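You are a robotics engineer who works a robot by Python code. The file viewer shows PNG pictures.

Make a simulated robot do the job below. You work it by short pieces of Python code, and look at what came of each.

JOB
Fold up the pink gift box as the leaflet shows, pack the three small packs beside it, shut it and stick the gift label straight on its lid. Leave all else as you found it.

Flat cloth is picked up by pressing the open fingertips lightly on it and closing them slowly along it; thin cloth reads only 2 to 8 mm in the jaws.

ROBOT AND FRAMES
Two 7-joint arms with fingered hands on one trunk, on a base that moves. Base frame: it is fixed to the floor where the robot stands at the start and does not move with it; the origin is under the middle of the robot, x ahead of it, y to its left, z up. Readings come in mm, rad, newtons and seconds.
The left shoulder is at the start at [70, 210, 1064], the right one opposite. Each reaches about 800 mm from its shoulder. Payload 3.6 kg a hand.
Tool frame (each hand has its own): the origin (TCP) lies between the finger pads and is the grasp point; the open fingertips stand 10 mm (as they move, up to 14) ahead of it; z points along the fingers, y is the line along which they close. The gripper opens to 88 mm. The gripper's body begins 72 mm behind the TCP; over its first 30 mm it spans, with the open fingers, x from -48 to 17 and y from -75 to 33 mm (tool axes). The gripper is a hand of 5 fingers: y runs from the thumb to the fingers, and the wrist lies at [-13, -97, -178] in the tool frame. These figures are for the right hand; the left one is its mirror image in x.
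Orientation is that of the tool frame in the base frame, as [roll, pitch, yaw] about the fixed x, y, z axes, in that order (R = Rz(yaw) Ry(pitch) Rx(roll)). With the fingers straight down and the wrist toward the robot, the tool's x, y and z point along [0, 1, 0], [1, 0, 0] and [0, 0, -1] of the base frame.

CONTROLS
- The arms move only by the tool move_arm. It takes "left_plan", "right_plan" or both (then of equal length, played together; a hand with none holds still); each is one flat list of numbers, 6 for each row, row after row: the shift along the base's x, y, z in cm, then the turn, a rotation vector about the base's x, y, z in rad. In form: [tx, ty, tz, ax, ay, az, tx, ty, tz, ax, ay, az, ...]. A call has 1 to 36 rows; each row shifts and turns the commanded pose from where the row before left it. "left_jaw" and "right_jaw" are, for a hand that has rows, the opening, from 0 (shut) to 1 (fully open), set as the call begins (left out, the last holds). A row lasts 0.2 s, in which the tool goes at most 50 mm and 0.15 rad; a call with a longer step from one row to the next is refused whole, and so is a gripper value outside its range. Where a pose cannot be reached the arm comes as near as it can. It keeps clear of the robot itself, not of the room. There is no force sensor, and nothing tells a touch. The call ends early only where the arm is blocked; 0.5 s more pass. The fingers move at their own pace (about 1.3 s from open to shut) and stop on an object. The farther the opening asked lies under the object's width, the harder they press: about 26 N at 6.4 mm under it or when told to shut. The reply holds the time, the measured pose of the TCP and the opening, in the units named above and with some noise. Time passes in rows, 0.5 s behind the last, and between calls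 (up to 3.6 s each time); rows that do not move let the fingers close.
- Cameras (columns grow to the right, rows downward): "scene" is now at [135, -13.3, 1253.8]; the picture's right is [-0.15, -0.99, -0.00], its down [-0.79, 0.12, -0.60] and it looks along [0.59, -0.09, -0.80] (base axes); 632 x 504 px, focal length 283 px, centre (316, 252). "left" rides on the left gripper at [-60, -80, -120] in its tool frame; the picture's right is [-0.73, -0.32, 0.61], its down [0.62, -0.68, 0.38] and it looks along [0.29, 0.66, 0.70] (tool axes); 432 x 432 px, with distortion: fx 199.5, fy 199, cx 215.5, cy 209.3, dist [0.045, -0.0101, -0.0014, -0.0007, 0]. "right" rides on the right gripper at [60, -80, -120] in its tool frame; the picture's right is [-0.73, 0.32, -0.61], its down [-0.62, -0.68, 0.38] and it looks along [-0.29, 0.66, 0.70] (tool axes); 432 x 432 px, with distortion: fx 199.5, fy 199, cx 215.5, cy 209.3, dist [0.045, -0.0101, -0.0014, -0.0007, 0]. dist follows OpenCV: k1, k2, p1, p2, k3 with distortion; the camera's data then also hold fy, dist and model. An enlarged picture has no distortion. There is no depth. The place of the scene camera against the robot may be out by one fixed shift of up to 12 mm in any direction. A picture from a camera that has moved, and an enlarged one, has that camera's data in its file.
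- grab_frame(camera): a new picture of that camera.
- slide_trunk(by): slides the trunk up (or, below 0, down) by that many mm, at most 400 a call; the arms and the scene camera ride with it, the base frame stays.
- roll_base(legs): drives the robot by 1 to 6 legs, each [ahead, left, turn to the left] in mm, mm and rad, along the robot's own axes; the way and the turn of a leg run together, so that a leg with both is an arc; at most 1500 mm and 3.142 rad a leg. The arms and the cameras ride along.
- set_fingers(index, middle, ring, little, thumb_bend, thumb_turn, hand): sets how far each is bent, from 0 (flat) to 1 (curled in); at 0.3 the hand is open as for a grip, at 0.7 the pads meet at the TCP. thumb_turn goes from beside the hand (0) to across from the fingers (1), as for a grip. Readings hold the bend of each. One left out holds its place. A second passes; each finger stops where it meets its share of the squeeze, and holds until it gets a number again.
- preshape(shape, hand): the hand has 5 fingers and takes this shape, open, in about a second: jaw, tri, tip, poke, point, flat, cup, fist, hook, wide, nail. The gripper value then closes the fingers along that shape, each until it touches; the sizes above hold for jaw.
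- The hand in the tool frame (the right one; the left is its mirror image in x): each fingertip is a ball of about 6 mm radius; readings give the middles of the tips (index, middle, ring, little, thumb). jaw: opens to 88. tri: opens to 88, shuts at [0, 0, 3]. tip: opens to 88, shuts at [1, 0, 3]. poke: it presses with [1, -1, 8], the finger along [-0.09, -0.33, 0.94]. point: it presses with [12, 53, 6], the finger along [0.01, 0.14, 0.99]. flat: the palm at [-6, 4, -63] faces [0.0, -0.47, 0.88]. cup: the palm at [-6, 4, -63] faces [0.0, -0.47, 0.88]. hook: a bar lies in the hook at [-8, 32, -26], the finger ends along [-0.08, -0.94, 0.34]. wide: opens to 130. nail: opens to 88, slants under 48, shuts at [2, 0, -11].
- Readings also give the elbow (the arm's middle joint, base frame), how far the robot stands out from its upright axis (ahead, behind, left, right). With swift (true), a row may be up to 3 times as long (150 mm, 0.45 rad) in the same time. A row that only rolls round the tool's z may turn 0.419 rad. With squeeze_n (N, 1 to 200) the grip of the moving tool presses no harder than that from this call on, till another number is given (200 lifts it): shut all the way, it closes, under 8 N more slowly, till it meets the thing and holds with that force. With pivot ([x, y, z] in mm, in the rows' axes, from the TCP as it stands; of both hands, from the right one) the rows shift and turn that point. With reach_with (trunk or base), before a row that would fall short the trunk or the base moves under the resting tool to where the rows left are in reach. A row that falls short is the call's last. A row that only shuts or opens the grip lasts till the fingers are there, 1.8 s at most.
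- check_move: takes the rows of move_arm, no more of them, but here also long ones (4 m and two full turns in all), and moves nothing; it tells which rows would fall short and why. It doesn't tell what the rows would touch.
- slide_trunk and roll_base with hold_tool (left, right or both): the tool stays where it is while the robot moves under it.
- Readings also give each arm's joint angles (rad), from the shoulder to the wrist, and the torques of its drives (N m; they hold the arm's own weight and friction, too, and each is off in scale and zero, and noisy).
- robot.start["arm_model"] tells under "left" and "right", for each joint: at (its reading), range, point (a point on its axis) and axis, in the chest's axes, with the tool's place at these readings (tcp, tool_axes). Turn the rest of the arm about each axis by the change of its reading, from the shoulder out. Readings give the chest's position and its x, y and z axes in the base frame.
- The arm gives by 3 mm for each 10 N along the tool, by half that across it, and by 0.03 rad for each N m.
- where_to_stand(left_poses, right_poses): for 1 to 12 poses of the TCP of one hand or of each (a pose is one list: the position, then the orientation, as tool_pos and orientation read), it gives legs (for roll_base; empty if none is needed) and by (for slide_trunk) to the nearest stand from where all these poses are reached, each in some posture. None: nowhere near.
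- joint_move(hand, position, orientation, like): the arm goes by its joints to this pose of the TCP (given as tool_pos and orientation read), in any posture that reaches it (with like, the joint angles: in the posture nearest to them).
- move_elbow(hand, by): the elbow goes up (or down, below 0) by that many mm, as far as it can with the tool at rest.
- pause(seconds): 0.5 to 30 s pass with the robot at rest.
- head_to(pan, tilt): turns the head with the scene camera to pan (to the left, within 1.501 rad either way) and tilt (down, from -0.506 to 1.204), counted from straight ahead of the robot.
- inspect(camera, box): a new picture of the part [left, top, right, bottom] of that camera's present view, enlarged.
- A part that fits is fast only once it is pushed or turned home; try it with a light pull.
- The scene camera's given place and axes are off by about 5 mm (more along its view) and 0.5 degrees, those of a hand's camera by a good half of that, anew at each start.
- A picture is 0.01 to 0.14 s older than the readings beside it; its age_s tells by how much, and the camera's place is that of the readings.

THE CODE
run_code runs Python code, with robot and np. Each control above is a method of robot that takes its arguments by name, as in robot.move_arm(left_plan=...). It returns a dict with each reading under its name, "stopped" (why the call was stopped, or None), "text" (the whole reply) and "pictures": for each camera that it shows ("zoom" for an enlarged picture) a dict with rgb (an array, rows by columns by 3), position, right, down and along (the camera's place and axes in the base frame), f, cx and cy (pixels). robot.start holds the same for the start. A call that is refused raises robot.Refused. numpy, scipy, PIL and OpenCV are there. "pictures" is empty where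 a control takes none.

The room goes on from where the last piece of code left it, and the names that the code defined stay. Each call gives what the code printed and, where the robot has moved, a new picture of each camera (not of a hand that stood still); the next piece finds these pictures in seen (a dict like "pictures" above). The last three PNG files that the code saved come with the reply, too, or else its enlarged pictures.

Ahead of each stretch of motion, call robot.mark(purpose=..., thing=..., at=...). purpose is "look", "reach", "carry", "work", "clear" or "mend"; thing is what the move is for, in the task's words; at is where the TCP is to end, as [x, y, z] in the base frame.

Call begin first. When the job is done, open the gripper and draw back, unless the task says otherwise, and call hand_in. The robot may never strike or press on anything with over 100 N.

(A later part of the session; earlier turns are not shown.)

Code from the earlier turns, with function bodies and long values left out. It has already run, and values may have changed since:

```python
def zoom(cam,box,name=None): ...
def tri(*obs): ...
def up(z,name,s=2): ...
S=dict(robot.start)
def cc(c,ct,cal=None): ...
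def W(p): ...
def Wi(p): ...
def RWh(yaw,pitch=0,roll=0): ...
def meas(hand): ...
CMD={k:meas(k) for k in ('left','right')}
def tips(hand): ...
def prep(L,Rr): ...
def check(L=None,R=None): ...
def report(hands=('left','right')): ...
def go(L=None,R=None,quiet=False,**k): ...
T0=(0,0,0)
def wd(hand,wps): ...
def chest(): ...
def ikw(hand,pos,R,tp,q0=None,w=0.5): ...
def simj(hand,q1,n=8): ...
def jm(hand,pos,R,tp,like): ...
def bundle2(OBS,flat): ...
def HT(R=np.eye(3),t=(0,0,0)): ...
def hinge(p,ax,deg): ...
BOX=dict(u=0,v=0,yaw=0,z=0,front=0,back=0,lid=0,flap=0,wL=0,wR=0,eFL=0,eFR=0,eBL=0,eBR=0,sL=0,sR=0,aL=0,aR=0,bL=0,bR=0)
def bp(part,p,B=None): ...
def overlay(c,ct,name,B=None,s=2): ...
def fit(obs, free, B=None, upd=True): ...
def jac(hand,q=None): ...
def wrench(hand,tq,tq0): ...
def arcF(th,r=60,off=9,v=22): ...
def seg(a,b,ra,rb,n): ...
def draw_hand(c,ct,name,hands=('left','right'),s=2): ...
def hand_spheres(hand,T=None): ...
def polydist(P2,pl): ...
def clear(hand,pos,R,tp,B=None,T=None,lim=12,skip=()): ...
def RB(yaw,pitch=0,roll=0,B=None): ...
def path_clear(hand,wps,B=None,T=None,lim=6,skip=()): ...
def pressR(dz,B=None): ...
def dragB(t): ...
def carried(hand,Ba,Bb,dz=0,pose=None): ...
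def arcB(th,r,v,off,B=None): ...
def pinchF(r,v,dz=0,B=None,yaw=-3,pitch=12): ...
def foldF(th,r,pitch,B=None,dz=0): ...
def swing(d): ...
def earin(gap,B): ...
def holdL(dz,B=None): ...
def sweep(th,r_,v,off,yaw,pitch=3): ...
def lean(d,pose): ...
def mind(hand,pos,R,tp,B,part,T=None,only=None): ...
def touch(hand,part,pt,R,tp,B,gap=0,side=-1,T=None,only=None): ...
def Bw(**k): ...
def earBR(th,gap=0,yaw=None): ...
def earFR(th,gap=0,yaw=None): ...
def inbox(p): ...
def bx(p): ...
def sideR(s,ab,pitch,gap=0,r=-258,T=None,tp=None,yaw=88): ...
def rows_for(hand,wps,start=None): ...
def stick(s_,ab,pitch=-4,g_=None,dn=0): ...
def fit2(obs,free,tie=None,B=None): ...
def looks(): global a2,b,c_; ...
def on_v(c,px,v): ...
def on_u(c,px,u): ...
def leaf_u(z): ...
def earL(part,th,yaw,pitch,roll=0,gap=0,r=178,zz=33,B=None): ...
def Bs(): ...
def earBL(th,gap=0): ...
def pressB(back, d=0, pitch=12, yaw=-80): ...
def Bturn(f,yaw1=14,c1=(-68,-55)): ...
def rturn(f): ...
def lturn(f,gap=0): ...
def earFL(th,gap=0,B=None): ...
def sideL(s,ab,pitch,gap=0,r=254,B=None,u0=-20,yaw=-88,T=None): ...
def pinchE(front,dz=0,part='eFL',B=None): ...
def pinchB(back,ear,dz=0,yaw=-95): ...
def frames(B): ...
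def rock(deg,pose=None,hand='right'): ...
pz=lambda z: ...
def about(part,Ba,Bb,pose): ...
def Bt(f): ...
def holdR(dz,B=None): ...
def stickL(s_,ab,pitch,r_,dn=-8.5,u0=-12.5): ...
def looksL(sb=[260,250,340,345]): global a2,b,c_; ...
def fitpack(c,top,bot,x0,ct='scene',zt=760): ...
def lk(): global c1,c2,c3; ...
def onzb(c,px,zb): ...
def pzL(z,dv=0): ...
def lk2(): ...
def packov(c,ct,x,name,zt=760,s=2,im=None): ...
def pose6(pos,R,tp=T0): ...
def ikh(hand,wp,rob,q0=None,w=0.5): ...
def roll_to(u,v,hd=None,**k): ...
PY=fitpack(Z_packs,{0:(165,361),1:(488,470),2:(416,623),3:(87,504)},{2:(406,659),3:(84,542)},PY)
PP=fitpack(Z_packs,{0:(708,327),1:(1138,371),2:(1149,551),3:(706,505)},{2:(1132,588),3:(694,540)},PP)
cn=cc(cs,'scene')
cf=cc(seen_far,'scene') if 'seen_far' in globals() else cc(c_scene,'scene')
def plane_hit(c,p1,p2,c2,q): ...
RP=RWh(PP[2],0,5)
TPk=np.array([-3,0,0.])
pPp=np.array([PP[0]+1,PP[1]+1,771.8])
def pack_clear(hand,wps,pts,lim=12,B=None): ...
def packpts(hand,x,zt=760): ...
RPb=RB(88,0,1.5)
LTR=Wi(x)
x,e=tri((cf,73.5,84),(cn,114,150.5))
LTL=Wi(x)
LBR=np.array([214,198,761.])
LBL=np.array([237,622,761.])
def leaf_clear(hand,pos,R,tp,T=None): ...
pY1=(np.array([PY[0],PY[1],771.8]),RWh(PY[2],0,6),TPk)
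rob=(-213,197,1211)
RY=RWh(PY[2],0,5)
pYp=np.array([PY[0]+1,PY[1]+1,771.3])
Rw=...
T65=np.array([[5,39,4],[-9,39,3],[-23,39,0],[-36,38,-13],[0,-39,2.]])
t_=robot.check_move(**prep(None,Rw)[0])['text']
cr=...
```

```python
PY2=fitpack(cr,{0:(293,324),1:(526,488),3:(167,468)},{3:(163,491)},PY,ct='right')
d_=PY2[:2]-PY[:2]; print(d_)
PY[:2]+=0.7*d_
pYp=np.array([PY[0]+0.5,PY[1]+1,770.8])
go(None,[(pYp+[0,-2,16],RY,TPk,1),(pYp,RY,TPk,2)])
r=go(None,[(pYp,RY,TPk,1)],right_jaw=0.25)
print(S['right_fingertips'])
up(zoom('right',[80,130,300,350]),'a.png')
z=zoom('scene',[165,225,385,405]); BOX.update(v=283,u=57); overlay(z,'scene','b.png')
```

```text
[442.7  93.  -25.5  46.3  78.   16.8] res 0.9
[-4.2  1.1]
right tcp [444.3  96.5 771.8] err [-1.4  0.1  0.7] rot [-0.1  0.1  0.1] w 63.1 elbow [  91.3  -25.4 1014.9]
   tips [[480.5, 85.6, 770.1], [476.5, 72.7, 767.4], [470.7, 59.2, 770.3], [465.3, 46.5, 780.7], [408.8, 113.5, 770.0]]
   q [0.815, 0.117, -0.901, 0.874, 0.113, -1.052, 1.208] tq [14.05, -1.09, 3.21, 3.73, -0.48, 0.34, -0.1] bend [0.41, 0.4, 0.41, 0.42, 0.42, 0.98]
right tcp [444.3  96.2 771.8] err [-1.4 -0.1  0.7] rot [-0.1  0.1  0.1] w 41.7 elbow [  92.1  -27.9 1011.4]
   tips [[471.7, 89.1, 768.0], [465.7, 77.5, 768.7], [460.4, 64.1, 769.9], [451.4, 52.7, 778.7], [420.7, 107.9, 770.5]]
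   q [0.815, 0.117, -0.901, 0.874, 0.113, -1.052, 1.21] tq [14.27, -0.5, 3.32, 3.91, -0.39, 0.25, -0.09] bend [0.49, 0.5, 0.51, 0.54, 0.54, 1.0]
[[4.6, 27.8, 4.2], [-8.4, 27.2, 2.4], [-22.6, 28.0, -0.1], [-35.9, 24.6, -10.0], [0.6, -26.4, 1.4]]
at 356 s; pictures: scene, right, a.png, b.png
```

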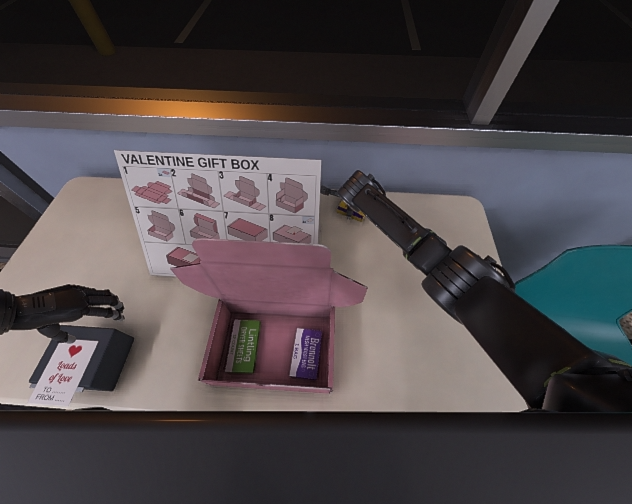

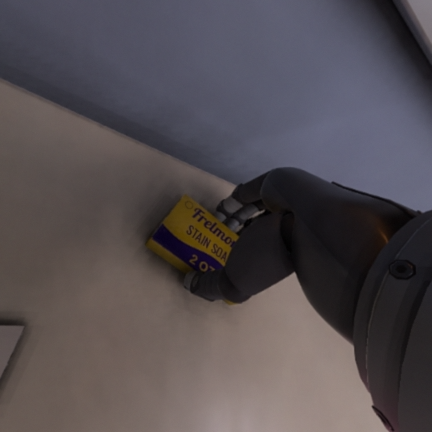

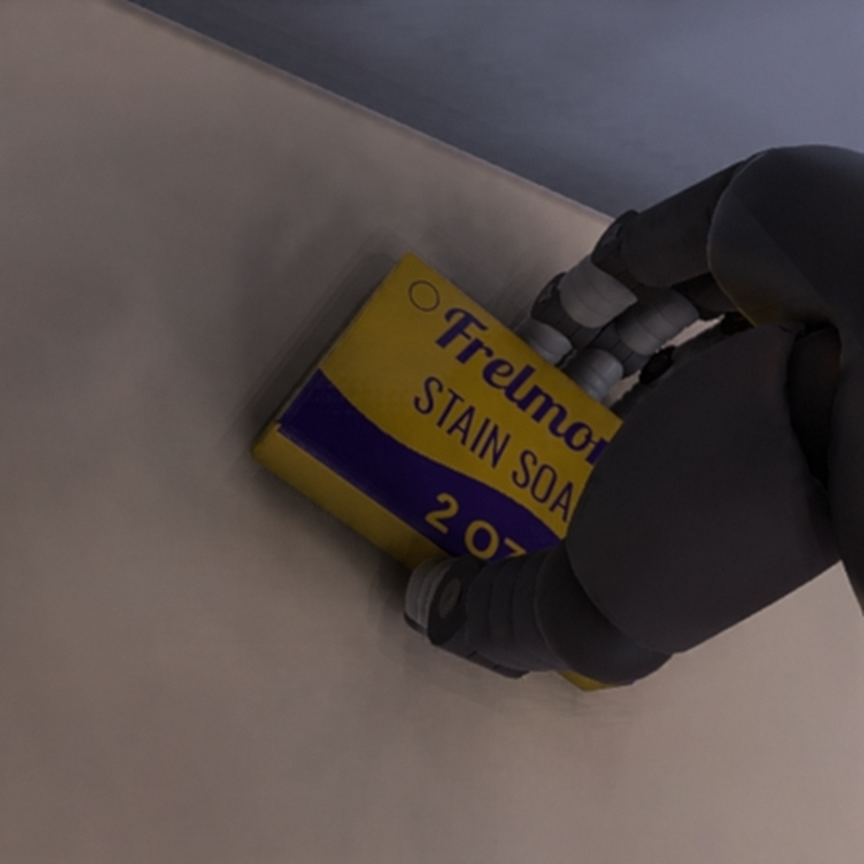

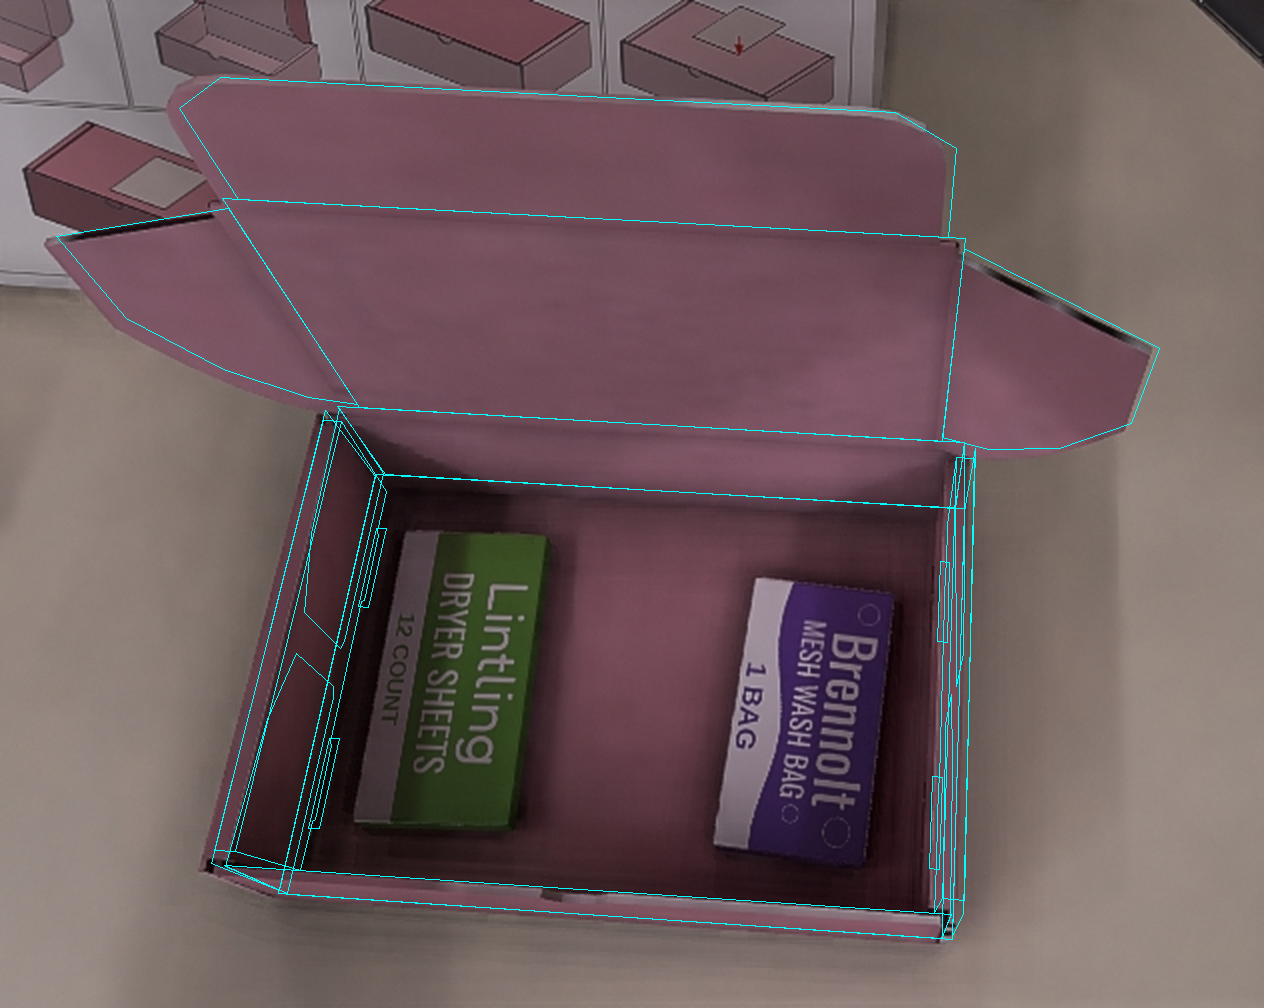

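```python
BOX.update(v=285.3,u=55.2); c2_=cc(z,'scene')
a_=onzb(c2_,(528,690),12.5); b_=onzb(c2_,(733,705),12.5); vm=(a_[1]+b_[1])/2; print(a_,b_,vm)
RYb=RB(89,0,3)
Rw=[(pYp+[-2,-4,26],RY,TPk,1),(np.array([420,45,825.]),RWh(-17,0,5),TPk,2),(np.array([370,5,848.]),RWh(-2,0,5),TPk,2),(np.array([235,-15,862.]),RWh(36,3,4),TPk,4),(np.array([100,24,864.]),RWh(67,7,2),TPk,3),(np.array([38,97,864.]),RWh(81,9,2),TPk,2),(bx((-12,-100,102)),RB(88,5,2),TPk,2),(bx((-4,-25,90)),RB(89,1,3),TPk,2),(bx((0,vm,50)),RYb,TPk,1),(bx((0,vm,23)),RYb,TPk,1),(bx((0,vm,11.5)),RYb,TPk,1)]
path_clear('right',Rw,lim=10,skip=('table','base')); print(wd('right',Rw)); pack_clear('right',Rw,packpts('right',PY))
print(min([min(list(leaf_clear('right',Wi(p),R,T0).values())+[99]) for p,R in rows_for('right',Rw)[1]]))
t_=robot.check_move(**prep(None,Rw)[0])['text']; print(t_[:80])
if 'every row' in t_:
    robot.mark(purpose='carry',thing='yellow pack',at=pose6(*Rw[-1][:3])[:3])
    r=go(None,Rw)
    print([inbox(t).round(1) for t in tips('right')])
    z=zoom('scene',[165,225,385,405]); overlay(z,'scene','a.png')
```

```text
[-3.8 40.  12.5] [ -4.6 -39.6  12.5] 0.1999999999999993
[555. 533. 512. 482. 455. 432. 412. 393. 377. 363. 342. 324. 306. 290. 272. 257. 259. 271. 295. 323. 364. 381. 389.]
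36
every row is in reach
right fingertips at the last pose, as now bent (base frame
right tcp [ 50.9 285.  777. ] err [-1.4 -0.7  2.3] rot [-0.3  0.1  0. ] w 40.8 elbow [ -5.  -98.6 947.2]
   tips [[48.7, 313.6, 774.1], [60.8, 313.3, 774.0], [75.4, 311.3, 775.7], [89.3, 306.3, 784.4], [48.8, 258.1, 774.6]]
   q [0.468, 0.37, -1.335, 1.941, 0.674, -1.045, -0.127] tq [6.16, -1.15, 3.86, 4.96, -0.01, 0.61, -0.11] bend [0.5, 0.49, 0.5, 0.55, 0.55, 1.0]
[array([-8.1, 27.9, 11.1]), array([ 4. , 28.2, 11. ]), array([18.7, 27.1, 12.7]), array([32.9, 22.9, 21.4]), array([ -4.9, -27.5,  11.6])]
at 361 s; pictures: scene, right, a.png
```

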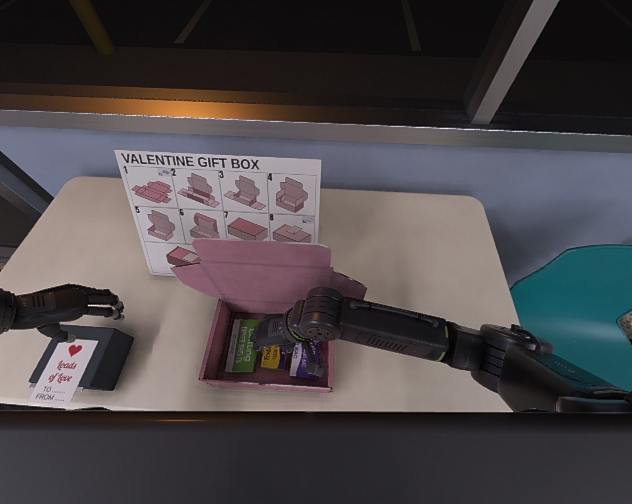

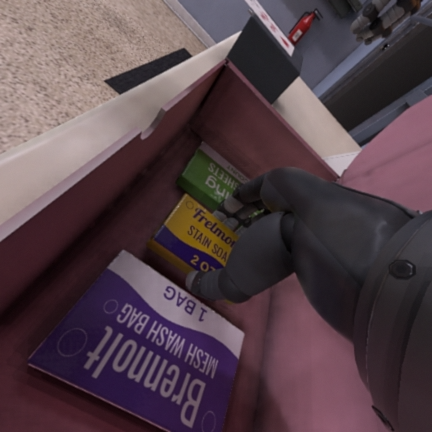

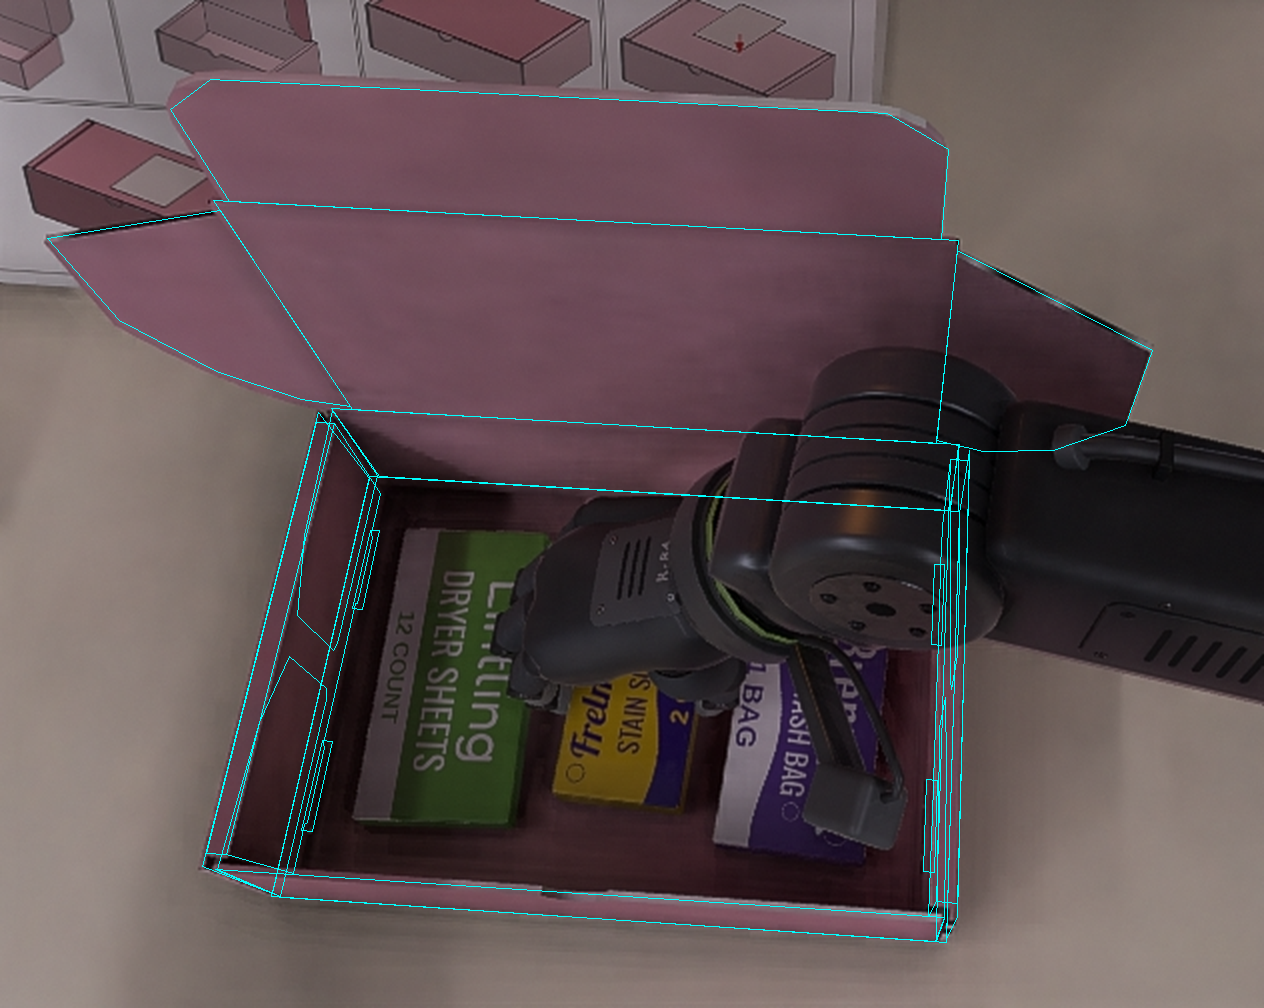

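```python
TWo_L=np.array([[-4.9,69.7,-12.4],[9.1,70.7,-11.6],[23.4,70.7,-14.0],[39.4,66.3,-31.7],[0.4,-71.1,-12.1]]); TWo_R=TWo_L*[-1,1,1]
def wing(hand,w,yaw,d=52,r=88,gap=0,lid=None,pitch=0,roll=0,B=None):
    k='wL' if hand=='left' else 'wR'; s=1 if hand=='left' else -1; T=TWo_L if s==1 else TWo_R
    B=dict(B or BOX); B[k]=w
    if lid is not None: B['lid']=lid
    return touch(hand,k,(153+r,s*(112+d)),RB(-s*yaw,pitch,s*roll,B),T[0],B,gap,T=T,only=['f0','f1','f2','f3'])
pl_=[(8,92,55),(20,91,54),(34,89,53),(50,85,52),(66,80,51),(82,73,50),(95,66,49),(106,60,48)]
La=[(bx((62,238,158)),RB(-72),TWo_L[0],2),(bx((100,205,160)),RB(-88),TWo_L[0],2),(*wing('left',0,92,56,gap=9),1),(*wing('left',0,92,56,gap=2),1)]
Lf=[(*wing('left',w,y,d),1) for w,y,d in pl_]
print(inbox(tips('left')[0]),[inbox(w[0]).round() for w in La+Lf])
path_clear('left',La,T=TWo_L,lim=8); print(wd('left',La+Lf))
for w_,x in zip(Lf,pl_): print(x[0],clear('left',*w_[:3],Bw(wL=x[0]),T=TWo_L,lim=8))
print(min([min(list(leaf_clear('left',Wi(p),R,T0,TWo_L).values())+[99]) for p,R in rows_for('left',La+Lf)[1]]))
Rh_=[(bx((0,vm,11.5)),RYb,TPk,2),(bx((10,vm,12)),RB(89,0,5),TPk,2),(bx((11,vm,3.5)),RB(89,0,5),TPk,2)]
print(clear('right',*Rh_[-1][:3],lim=25)); check(La+Lf,Rh_)
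```

```text
[  3.3 265.8 147.6] [array([ 62., 238., 158.]), array([100., 205., 160.]), array([104., 168., 160.]), array([ 97., 168., 160.]), array([ 86., 168., 160.]), array([ 73., 166., 160.]), array([ 61., 161., 160.]), array([ 50., 152., 161.]), array([ 41., 141., 161.]), array([ 36., 127., 161.]), array([ 34., 116., 161.]), array([ 35., 107., 161.])]
   left 7 {'wL:f0': 2.0}
[354. 374. 394. 412. 431. 421. 416. 407. 394. 378. 355. 331. 304. 279. 260.]
8 {'wL:f0': -0.3}
20 {'wL:f0': -0.3}
34 {'wL:f0': -0.3}
50 {'wL:f0': -0.3}
66 {'wL:f1': 6.7, 'wL:f0': -0.3}
82 {'wL:f1': 4.7, 'wL:f0': -0.3}
95 {'wL:f1': 3.3, 'wL:f2': 8.0, 'wL:f0': -0.3}
106 {'wL:f1': 2.1, 'wL:f2': 5.6, 'wL:f0': -0.3}
99
{'base:f1': -5.6, 'base:f2': -4.4, 'base:f0': -5.2, 'base:f3': 3.8, 'base:thumb': -5.5, 'back:palm': 21.1, 'back:f3': 19.9, 'lid:wrist': 5.5, 'lid:palm': 19.1, 'lid:f3': 19.9, 'wR:wrist': 7.7, 'table:f1': -3.1, 'table:f2': -1.9, 'table:f0': -2.7, 'table:f3': 6.3, 'table:thumb': -3.0}
15 rows: every row is in reach
left fingertips at the last pose, as now bent (base frame): [[587.0, -14.0, 909.0], [599.0, -6.0, 909.0], [609.0, 2.0, 912.0], [619.0, 10.0, 924.0], [541.0, 51.0, 909.0]]
right fingertips at the last pose, as now bent (base frame): [[586.0, -122.0, 765.0], [598.0, -120.0, 764.0], [613.0, -119.0, 766.0], [627.0, -121.0, 775.0], [597.0, -176.0, 766.0]]
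at 361 s; pictures: scene
```

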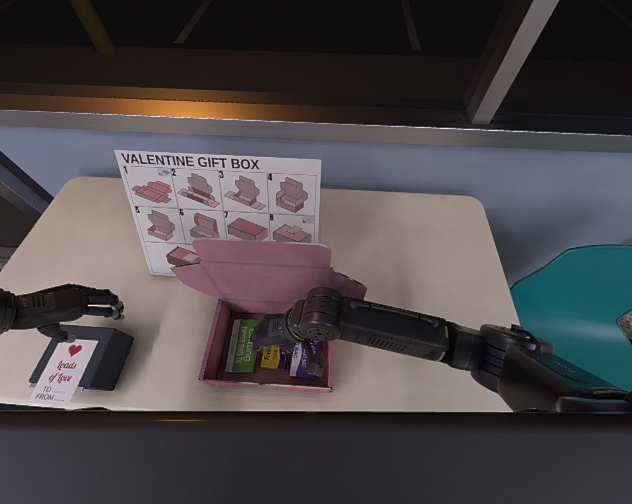

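```python
robot.mark(purpose='reach',thing='left wing of the lid',at=pose6(*La[-1][:3])[:3])
r=go(La,Rh_,left_jaw=1.0,right_jaw=0.4,squeeze_n=200)
print(inbox(tips('left')[0]).round(1),[inbox(t).round(1) for t in tips('right')])
z=zoom('scene',[135,215,385,405]); overlay(z,'scene','a.png')
c=robot.grab_frame(camera='left')['pictures']['left']; overlay(c,'left','b.png')
```

```text
left tcp [172.7 516.  911.2] err [ 0.3 -0.6  0.9] rot [-0.2 -0.1 -0.2] w 129.6 elbow [ -61.8  701.4 1201.5]
   tips [[160.4, 447.0, 924.0], [176.3, 444.1, 922.6], [188.5, 442.8, 925.6], [203.8, 448.2, 942.9], [179.3, 586.1, 924.2]]
   q [1.557, 1.379, -1.958, 1.812, 2.175, -1.049, -1.538] tq [7.96, 0.77, 3.85, 0.06, 0.53, -0.12, -0.02] bend [0.13, 0.15, 0.12, 0.0, 0.0, 1.0]
right tcp [ 62.1 284.1 775.1] err [-1.1 -1.   8.3] rot [ 1.4 -0.3  0.2] w 52.7 elbow [  1.9 -97.8 955.2]
   tips [[59.8, 316.0, 773.7], [72.3, 317.3, 771.4], [87.4, 314.0, 774.3], [101.7, 311.4, 782.1], [59.9, 252.5, 771.8]]
   q [0.48, 0.37, -1.319, 1.874, 0.759, -0.984, -0.194] tq [4.51, 2.23, 1.56, -0.97, -0.72, -0.81, -0.12] bend [0.47, 0.44, 0.46, 0.5, 0.47, 1.0]
[ 96.1 167.3 161. ] [array([ 2.9, 30.9, 10.7]), array([15.3, 32.9,  8.4]), array([30.6, 30.4, 11.3]), array([45. , 28.6, 19.1]), array([  6.5, -32.5,   8.8])]
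at 363 s; pictures: scene, right, left, a.png, b.png
```

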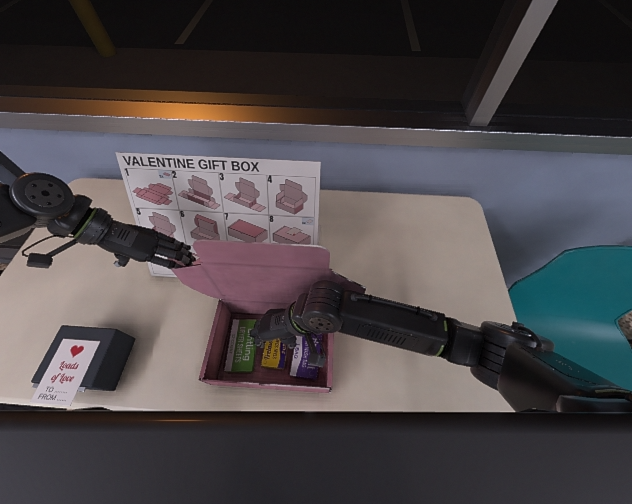

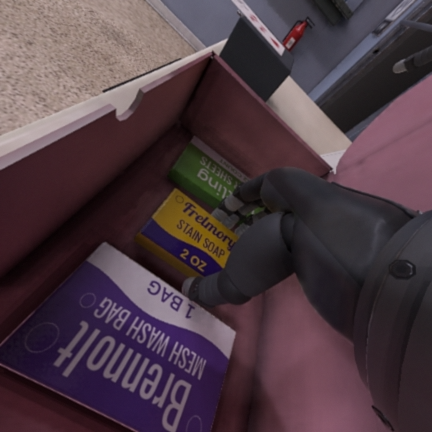

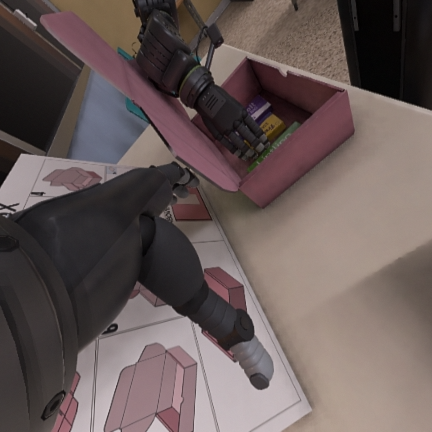

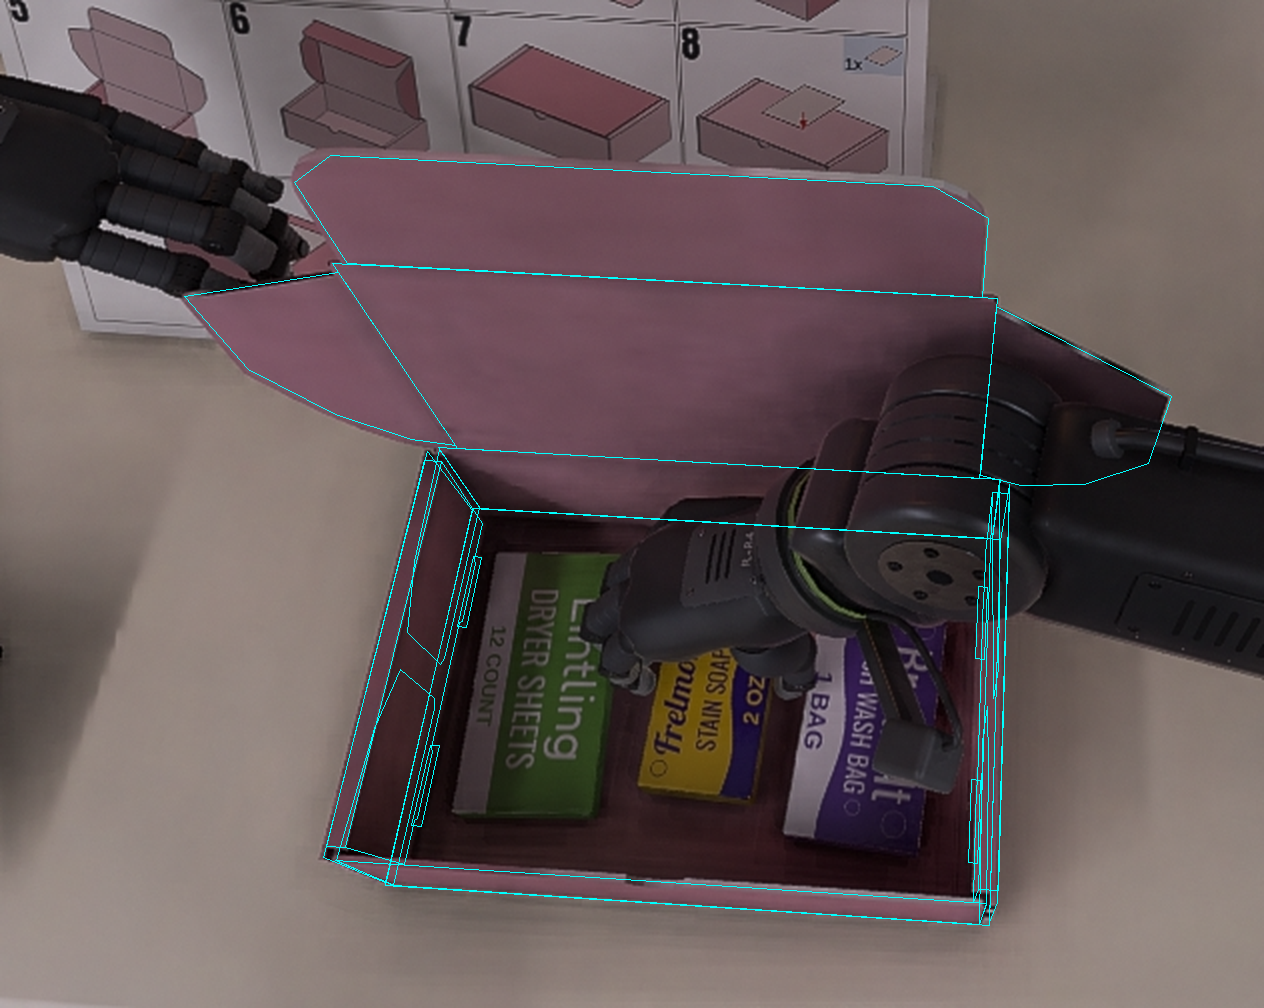

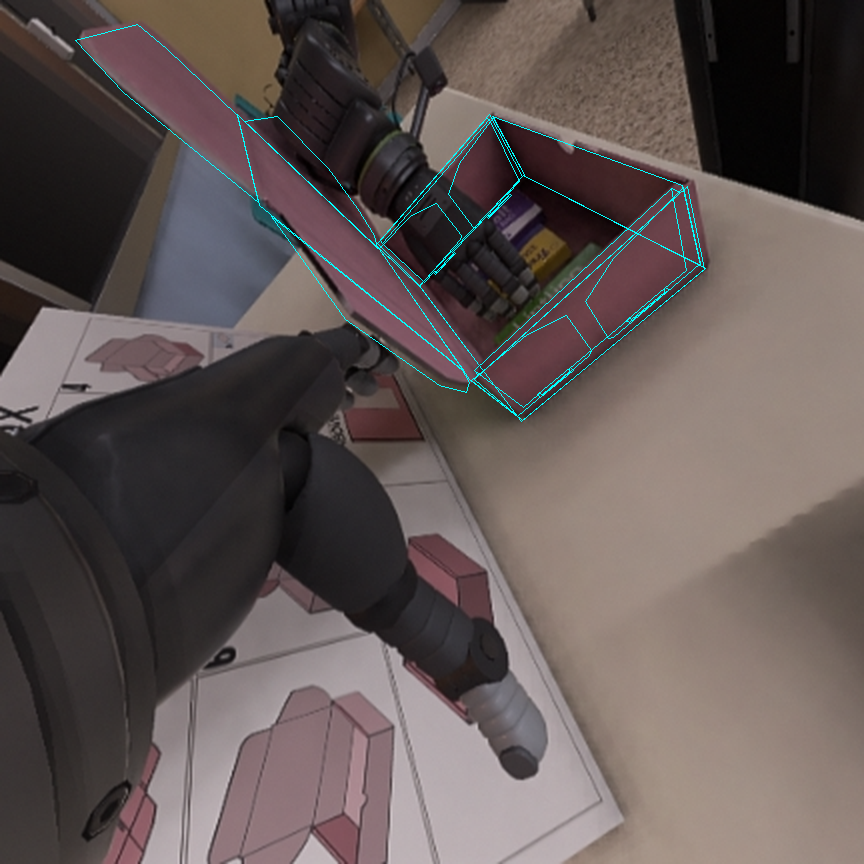

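```python
pl_=[(8,92,55,1),(20,91,54,2.5),(34,89,53,4),(50,85,52,4),(66,81,51,4),(82,75,50,3),(95,70,49,2),(106,65,48,1)]
Lf=[(*wing('left',w,y,d,lid=l),1) for w,y,d,l in pl_]
robot.mark(purpose='work',thing='fold in the left wing of the lid',at=pose6(*Lf[-1][:3])[:3])
pr,Rr=CMD['right']
r=go(Lf,[(Wi(pr)+[0,0,3],Rr,T0,2)])
BOX.update(wL=106,lid=1)
print(inbox(tips('left')[0]).round(1))
z=zoom('scene',[135,215,385,405]); overlay(z,'scene','a.png')
c=robot.grab_frame(camera='left')['pictures']['left']; overlay(c,'left','b.png')
```

```text
left tcp [ 72.6 456.6 911.4] err [-0.9 -0.2  0.8] rot [-0.1  0.1  0.4] w 129.3 elbow [-162.7  713.4 1206.4]
   tips [[93.0, 387.2, 926.1], [107.8, 394.6, 921.8], [120.7, 399.0, 925.6], [132.4, 410.5, 943.1], [46.0, 521.6, 924.5]]
   q [1.431, 1.717, -1.972, 2.402, 1.6, -0.646, -0.705] tq [2.78, 2.0, 2.51, 3.09, 0.67, 0.59, -0.09] bend [0.11, 0.16, 0.12, 0.0, 0.0, 1.0]
right tcp [ 63.3 284.5 773.4] err [ 0.1 -0.6  3.6] rot [ 0.4 -0.  -0.1] w 51.9 elbow [ -1.1 -97.2 956.5]
   tips [[61.2, 316.4, 771.4], [74.3, 317.0, 770.4], [88.8, 314.2, 771.9], [103.1, 311.6, 779.8], [60.9, 252.8, 770.7]]
   q [0.483, 0.368, -1.321, 1.876, 0.754, -1.004, -0.182] tq [5.94, -0.8, 2.51, 2.62, 0.03, 0.03, -0.11] bend [0.47, 0.46, 0.46, 0.5, 0.47, 1.0]
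[ 32.1 103.9 163.1]
at 366 s; pictures: scene, left, a.png, b.png
```

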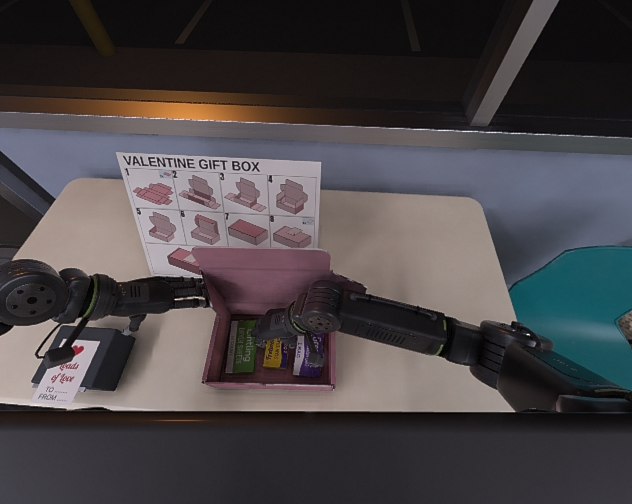

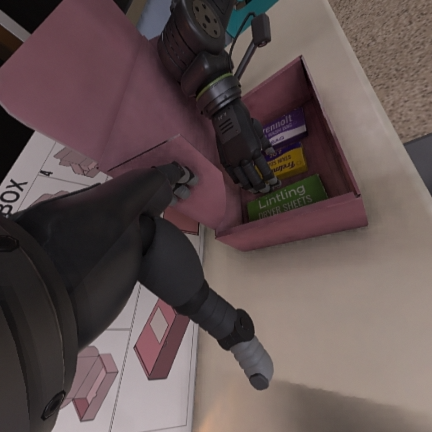

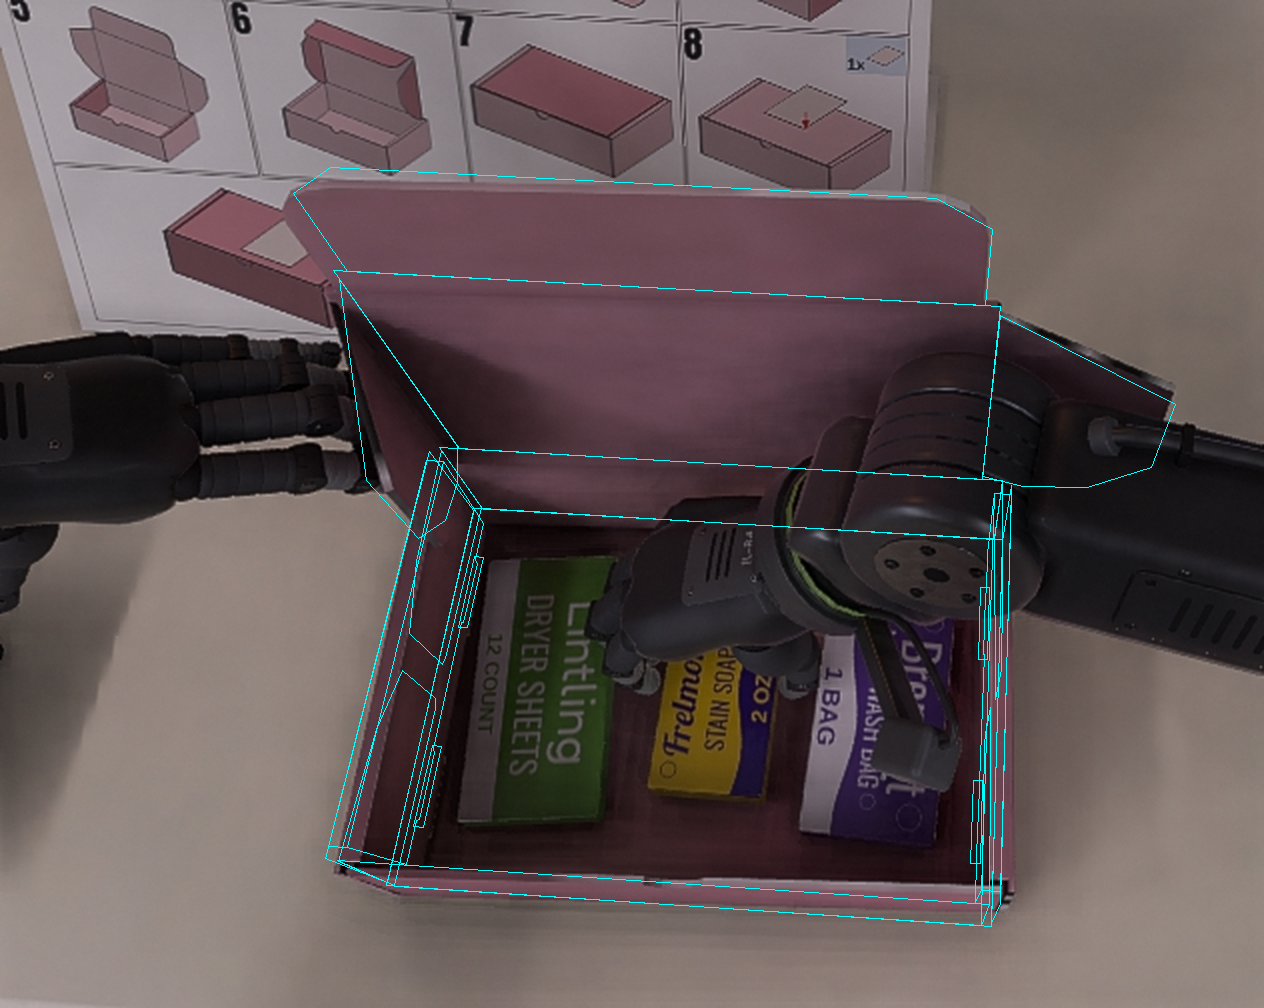

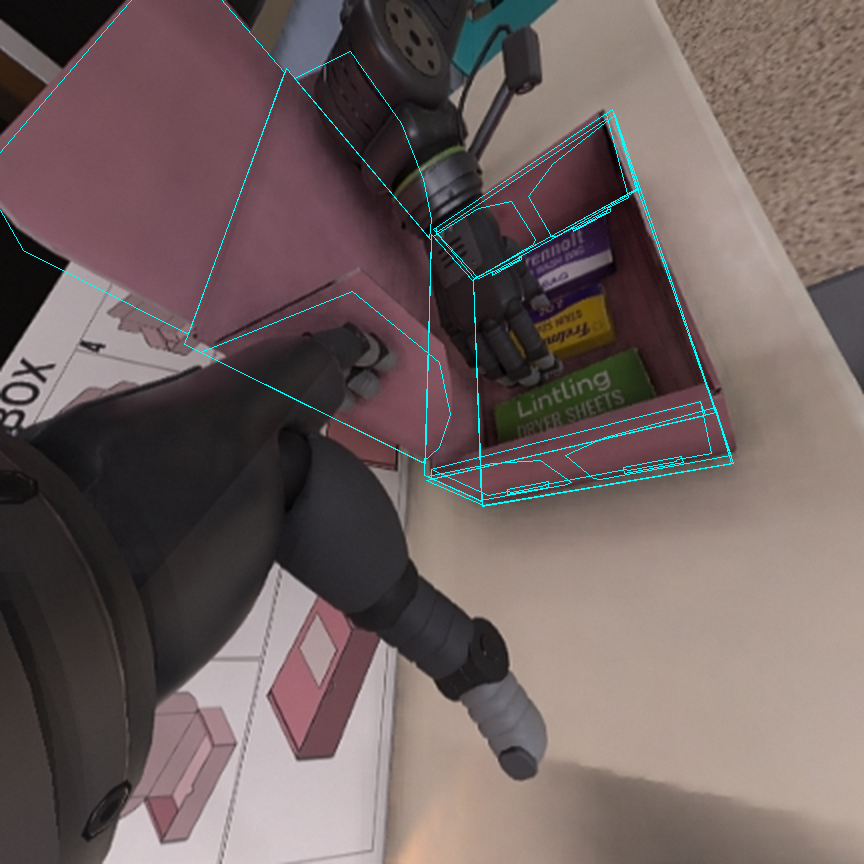

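```python
obs=[(z,'scene','front',(-152,120.5),(348,864)),(z,'scene','front',(-152,-120.5),(1003,884)),(z,'scene','base',(-81,124.5,-2),(400,893)),
(z,'scene','lid',(309,112),(328,282)),(z,'scene','lid',(309,-112),(996,303)),(z,'scene','wL',(279,176),(383,486)),(z,'scene','wR',(279,-176),(1172,390)),
(c,'left','base',(81,124.5),(484,503)),(c,'left','base',(-81,124.5),(735,452)),(c,'left','wL',(279,176),(360,270)),(c,'left','front',(-152,-120.5),(603,112)),(c,'left','lid',(309,112),(190,330))]
BOX.update(fit2(obs,['u','v','yaw','lid','wL','wR']))
overlay(z,'scene','a.png')
```

```text
{'u': 56.8, 'v': 282.1, 'yaw': -1.3, 'lid': 2.3, 'wL': 110.8, 'wR': 16.1} res mm [ 1.3  1.6  0.8  1.4  0.2 -0.1  0.7  1.   1.9 -0.6  1.8  1.2  1.8  0.4  0.2  1.3 -0.2  0.4  0.2  2.9  0.8  2.5  0.7  3.8]
at 366 s; pictures: a.png
```

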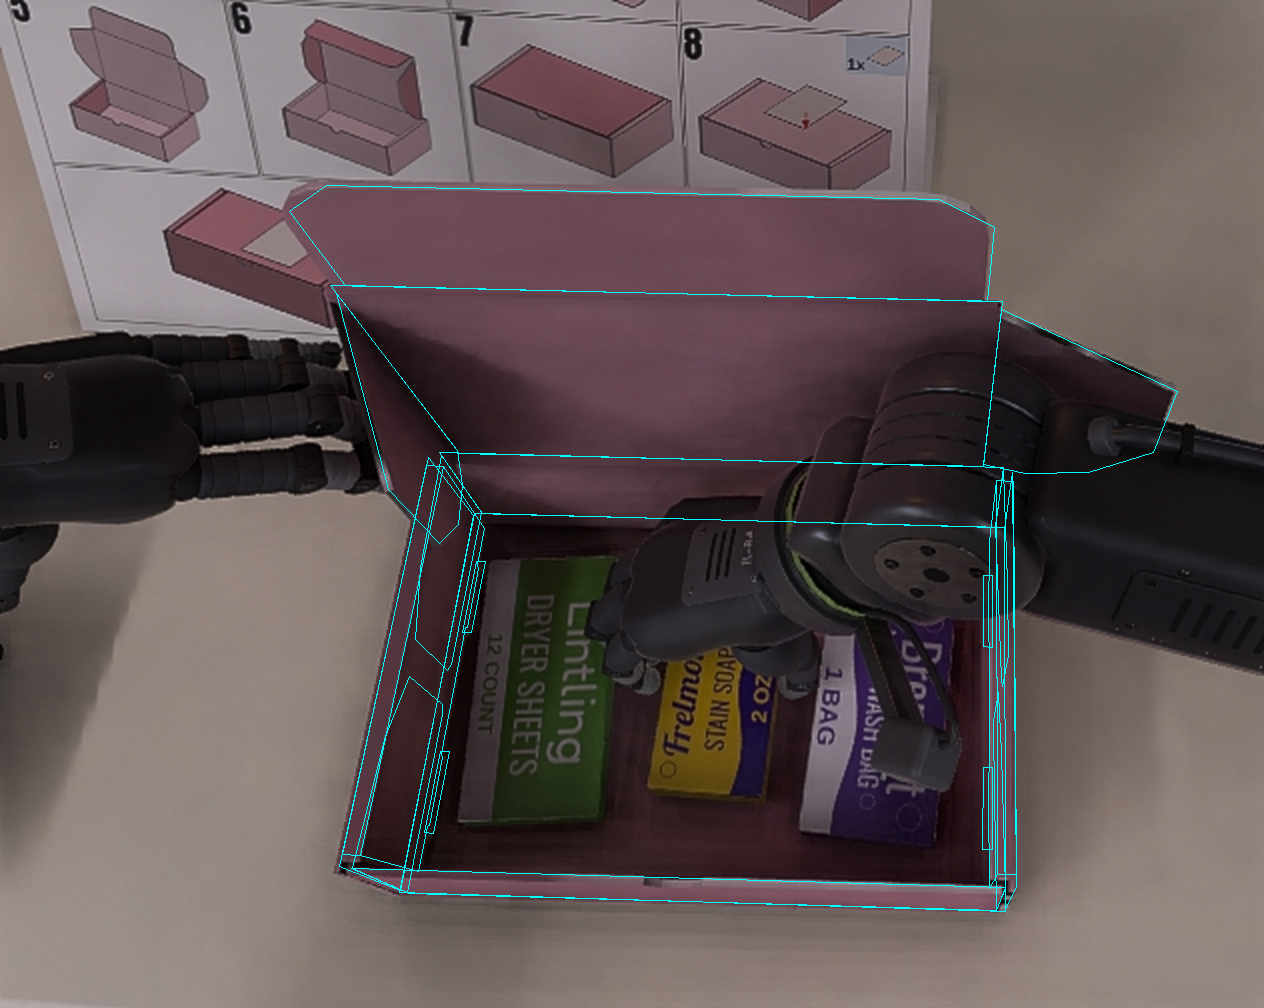

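```python
Lw=[(*wing('left',92,68,50),1),(*wing('left',74,72,52),1),(*wing('left',66,72,52,gap=26),2)]
pr,Rr=CMD['right']
Rw=[(Wi(pr)+[0,0,9],Rr,T0,1),(Wi(pr)+[-6,0,45],RWh(85,0,3),T0,1),(bx((-10,-15,104)),RB(85,2,0),T0,2)]
path_clear('right',Rw,lim=8,skip=('table','base')); print(wd('right',Rw),wd('left',Lw))
robot.mark(purpose='clear',thing='left wing of the lid and yellow pack',at=W(Rw[-1][0]).tolist())
r=go(Lw,Rw)
BOX.update(wL=72)
robot.mark(purpose='reach',thing='front flap and right wing of the lid',at=W(bx((81,-20,273))).tolist())
r=roll_to(-400,283,hold_tool='both')
report(('left','right'))
z=zoom('scene',[190,130,450,340]); overlay(z,'scene','a.png')
```

```text
right 1 {'lid:wrist': 5.7}
[400. 369. 341. 313.] [278. 299. 313. 327.]
left tcp [ 92.9 513.6 911.6] err [ 1.  -0.2  1.8] rot [-0.3  0.1  0.1] w 129.4 elbow [-175.3  711.1 1202.5]
   tips [[109.5, 443.8, 924.3], [122.0, 448.1, 922.6], [135.4, 451.8, 926.0], [148.1, 462.2, 943.4], [72.6, 581.0, 924.5]]
   q [1.48, 1.745, -1.937, 2.199, 1.93, -0.808, -1.131] tq [3.71, 1.53, 3.48, 1.08, 0.35, 0.18, 0.04] bend [0.13, 0.15, 0.12, 0.0, 0.0, 1.0]
right tcp [ 47.8 267.  868.5] err [ 1.3 -0.4  1.5] rot [-0.1 -0.1 -0.3] w 52.4 elbow [   7.1 -116.6  963.3]
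   tips [[46.4, 297.7, 866.9], [60.2, 299.0, 867.1], [74.4, 295.6, 869.9], [87.4, 295.7, 879.7], [45.3, 234.3, 864.4]]
   q [0.517, 0.433, -1.264, 2.258, 0.641, -1.246, 0.038] tq [6.84, -0.2, 4.05, 4.32, -0.02, 0.45, -0.13] bend [0.47, 0.46, 0.46, 0.47, 0.46, 1.0]
robot [-400.6  283.9    0. ] 0.15 chest [-398.  283. 1216.]
left tcp [ 92.4 513.5 911.1] err [0. 0. 0.] rot [0. 0. 0.] w 129.4 elbow [-161.9  748.4 1198.9]
   tips [[108.9, 443.7, 923.8], [121.4, 448.0, 922.0], [134.8, 451.7, 925.5], [147.5, 462.1, 943.0], [72.0, 580.9, 924.0]]
   q [1.522, 1.066, -1.906, 1.688, 2.065, -0.737, -0.977] tq [11.34, 0.97, 4.3, 0.28, 0.35, 0.24, 0.09] bend [0.13, 0.15, 0.12, 0.0, 0.0, 1.0]
right tcp [ 45.4 267.2 869.3] err [0. 0. 0.] rot [0. 0. 0.] w 52.4 elbow [-130.3  -71.2 1028.2]
   tips [[43.9, 297.9, 867.7], [58.6, 298.5, 867.3], [71.9, 295.8, 870.7], [84.9, 296.0, 880.5], [42.9, 234.4, 865.2]]
   q [0.757, 0.564, -1.068, 1.778, 1.236, -1.08, -0.518] tq [10.71, 1.73, 5.66, 3.22, 0.15, 0.48, -0.1] bend [0.47, 0.46, 0.46, 0.47, 0.46, 1.0]
at 372 s; pictures: scene, right, left, a.png
```

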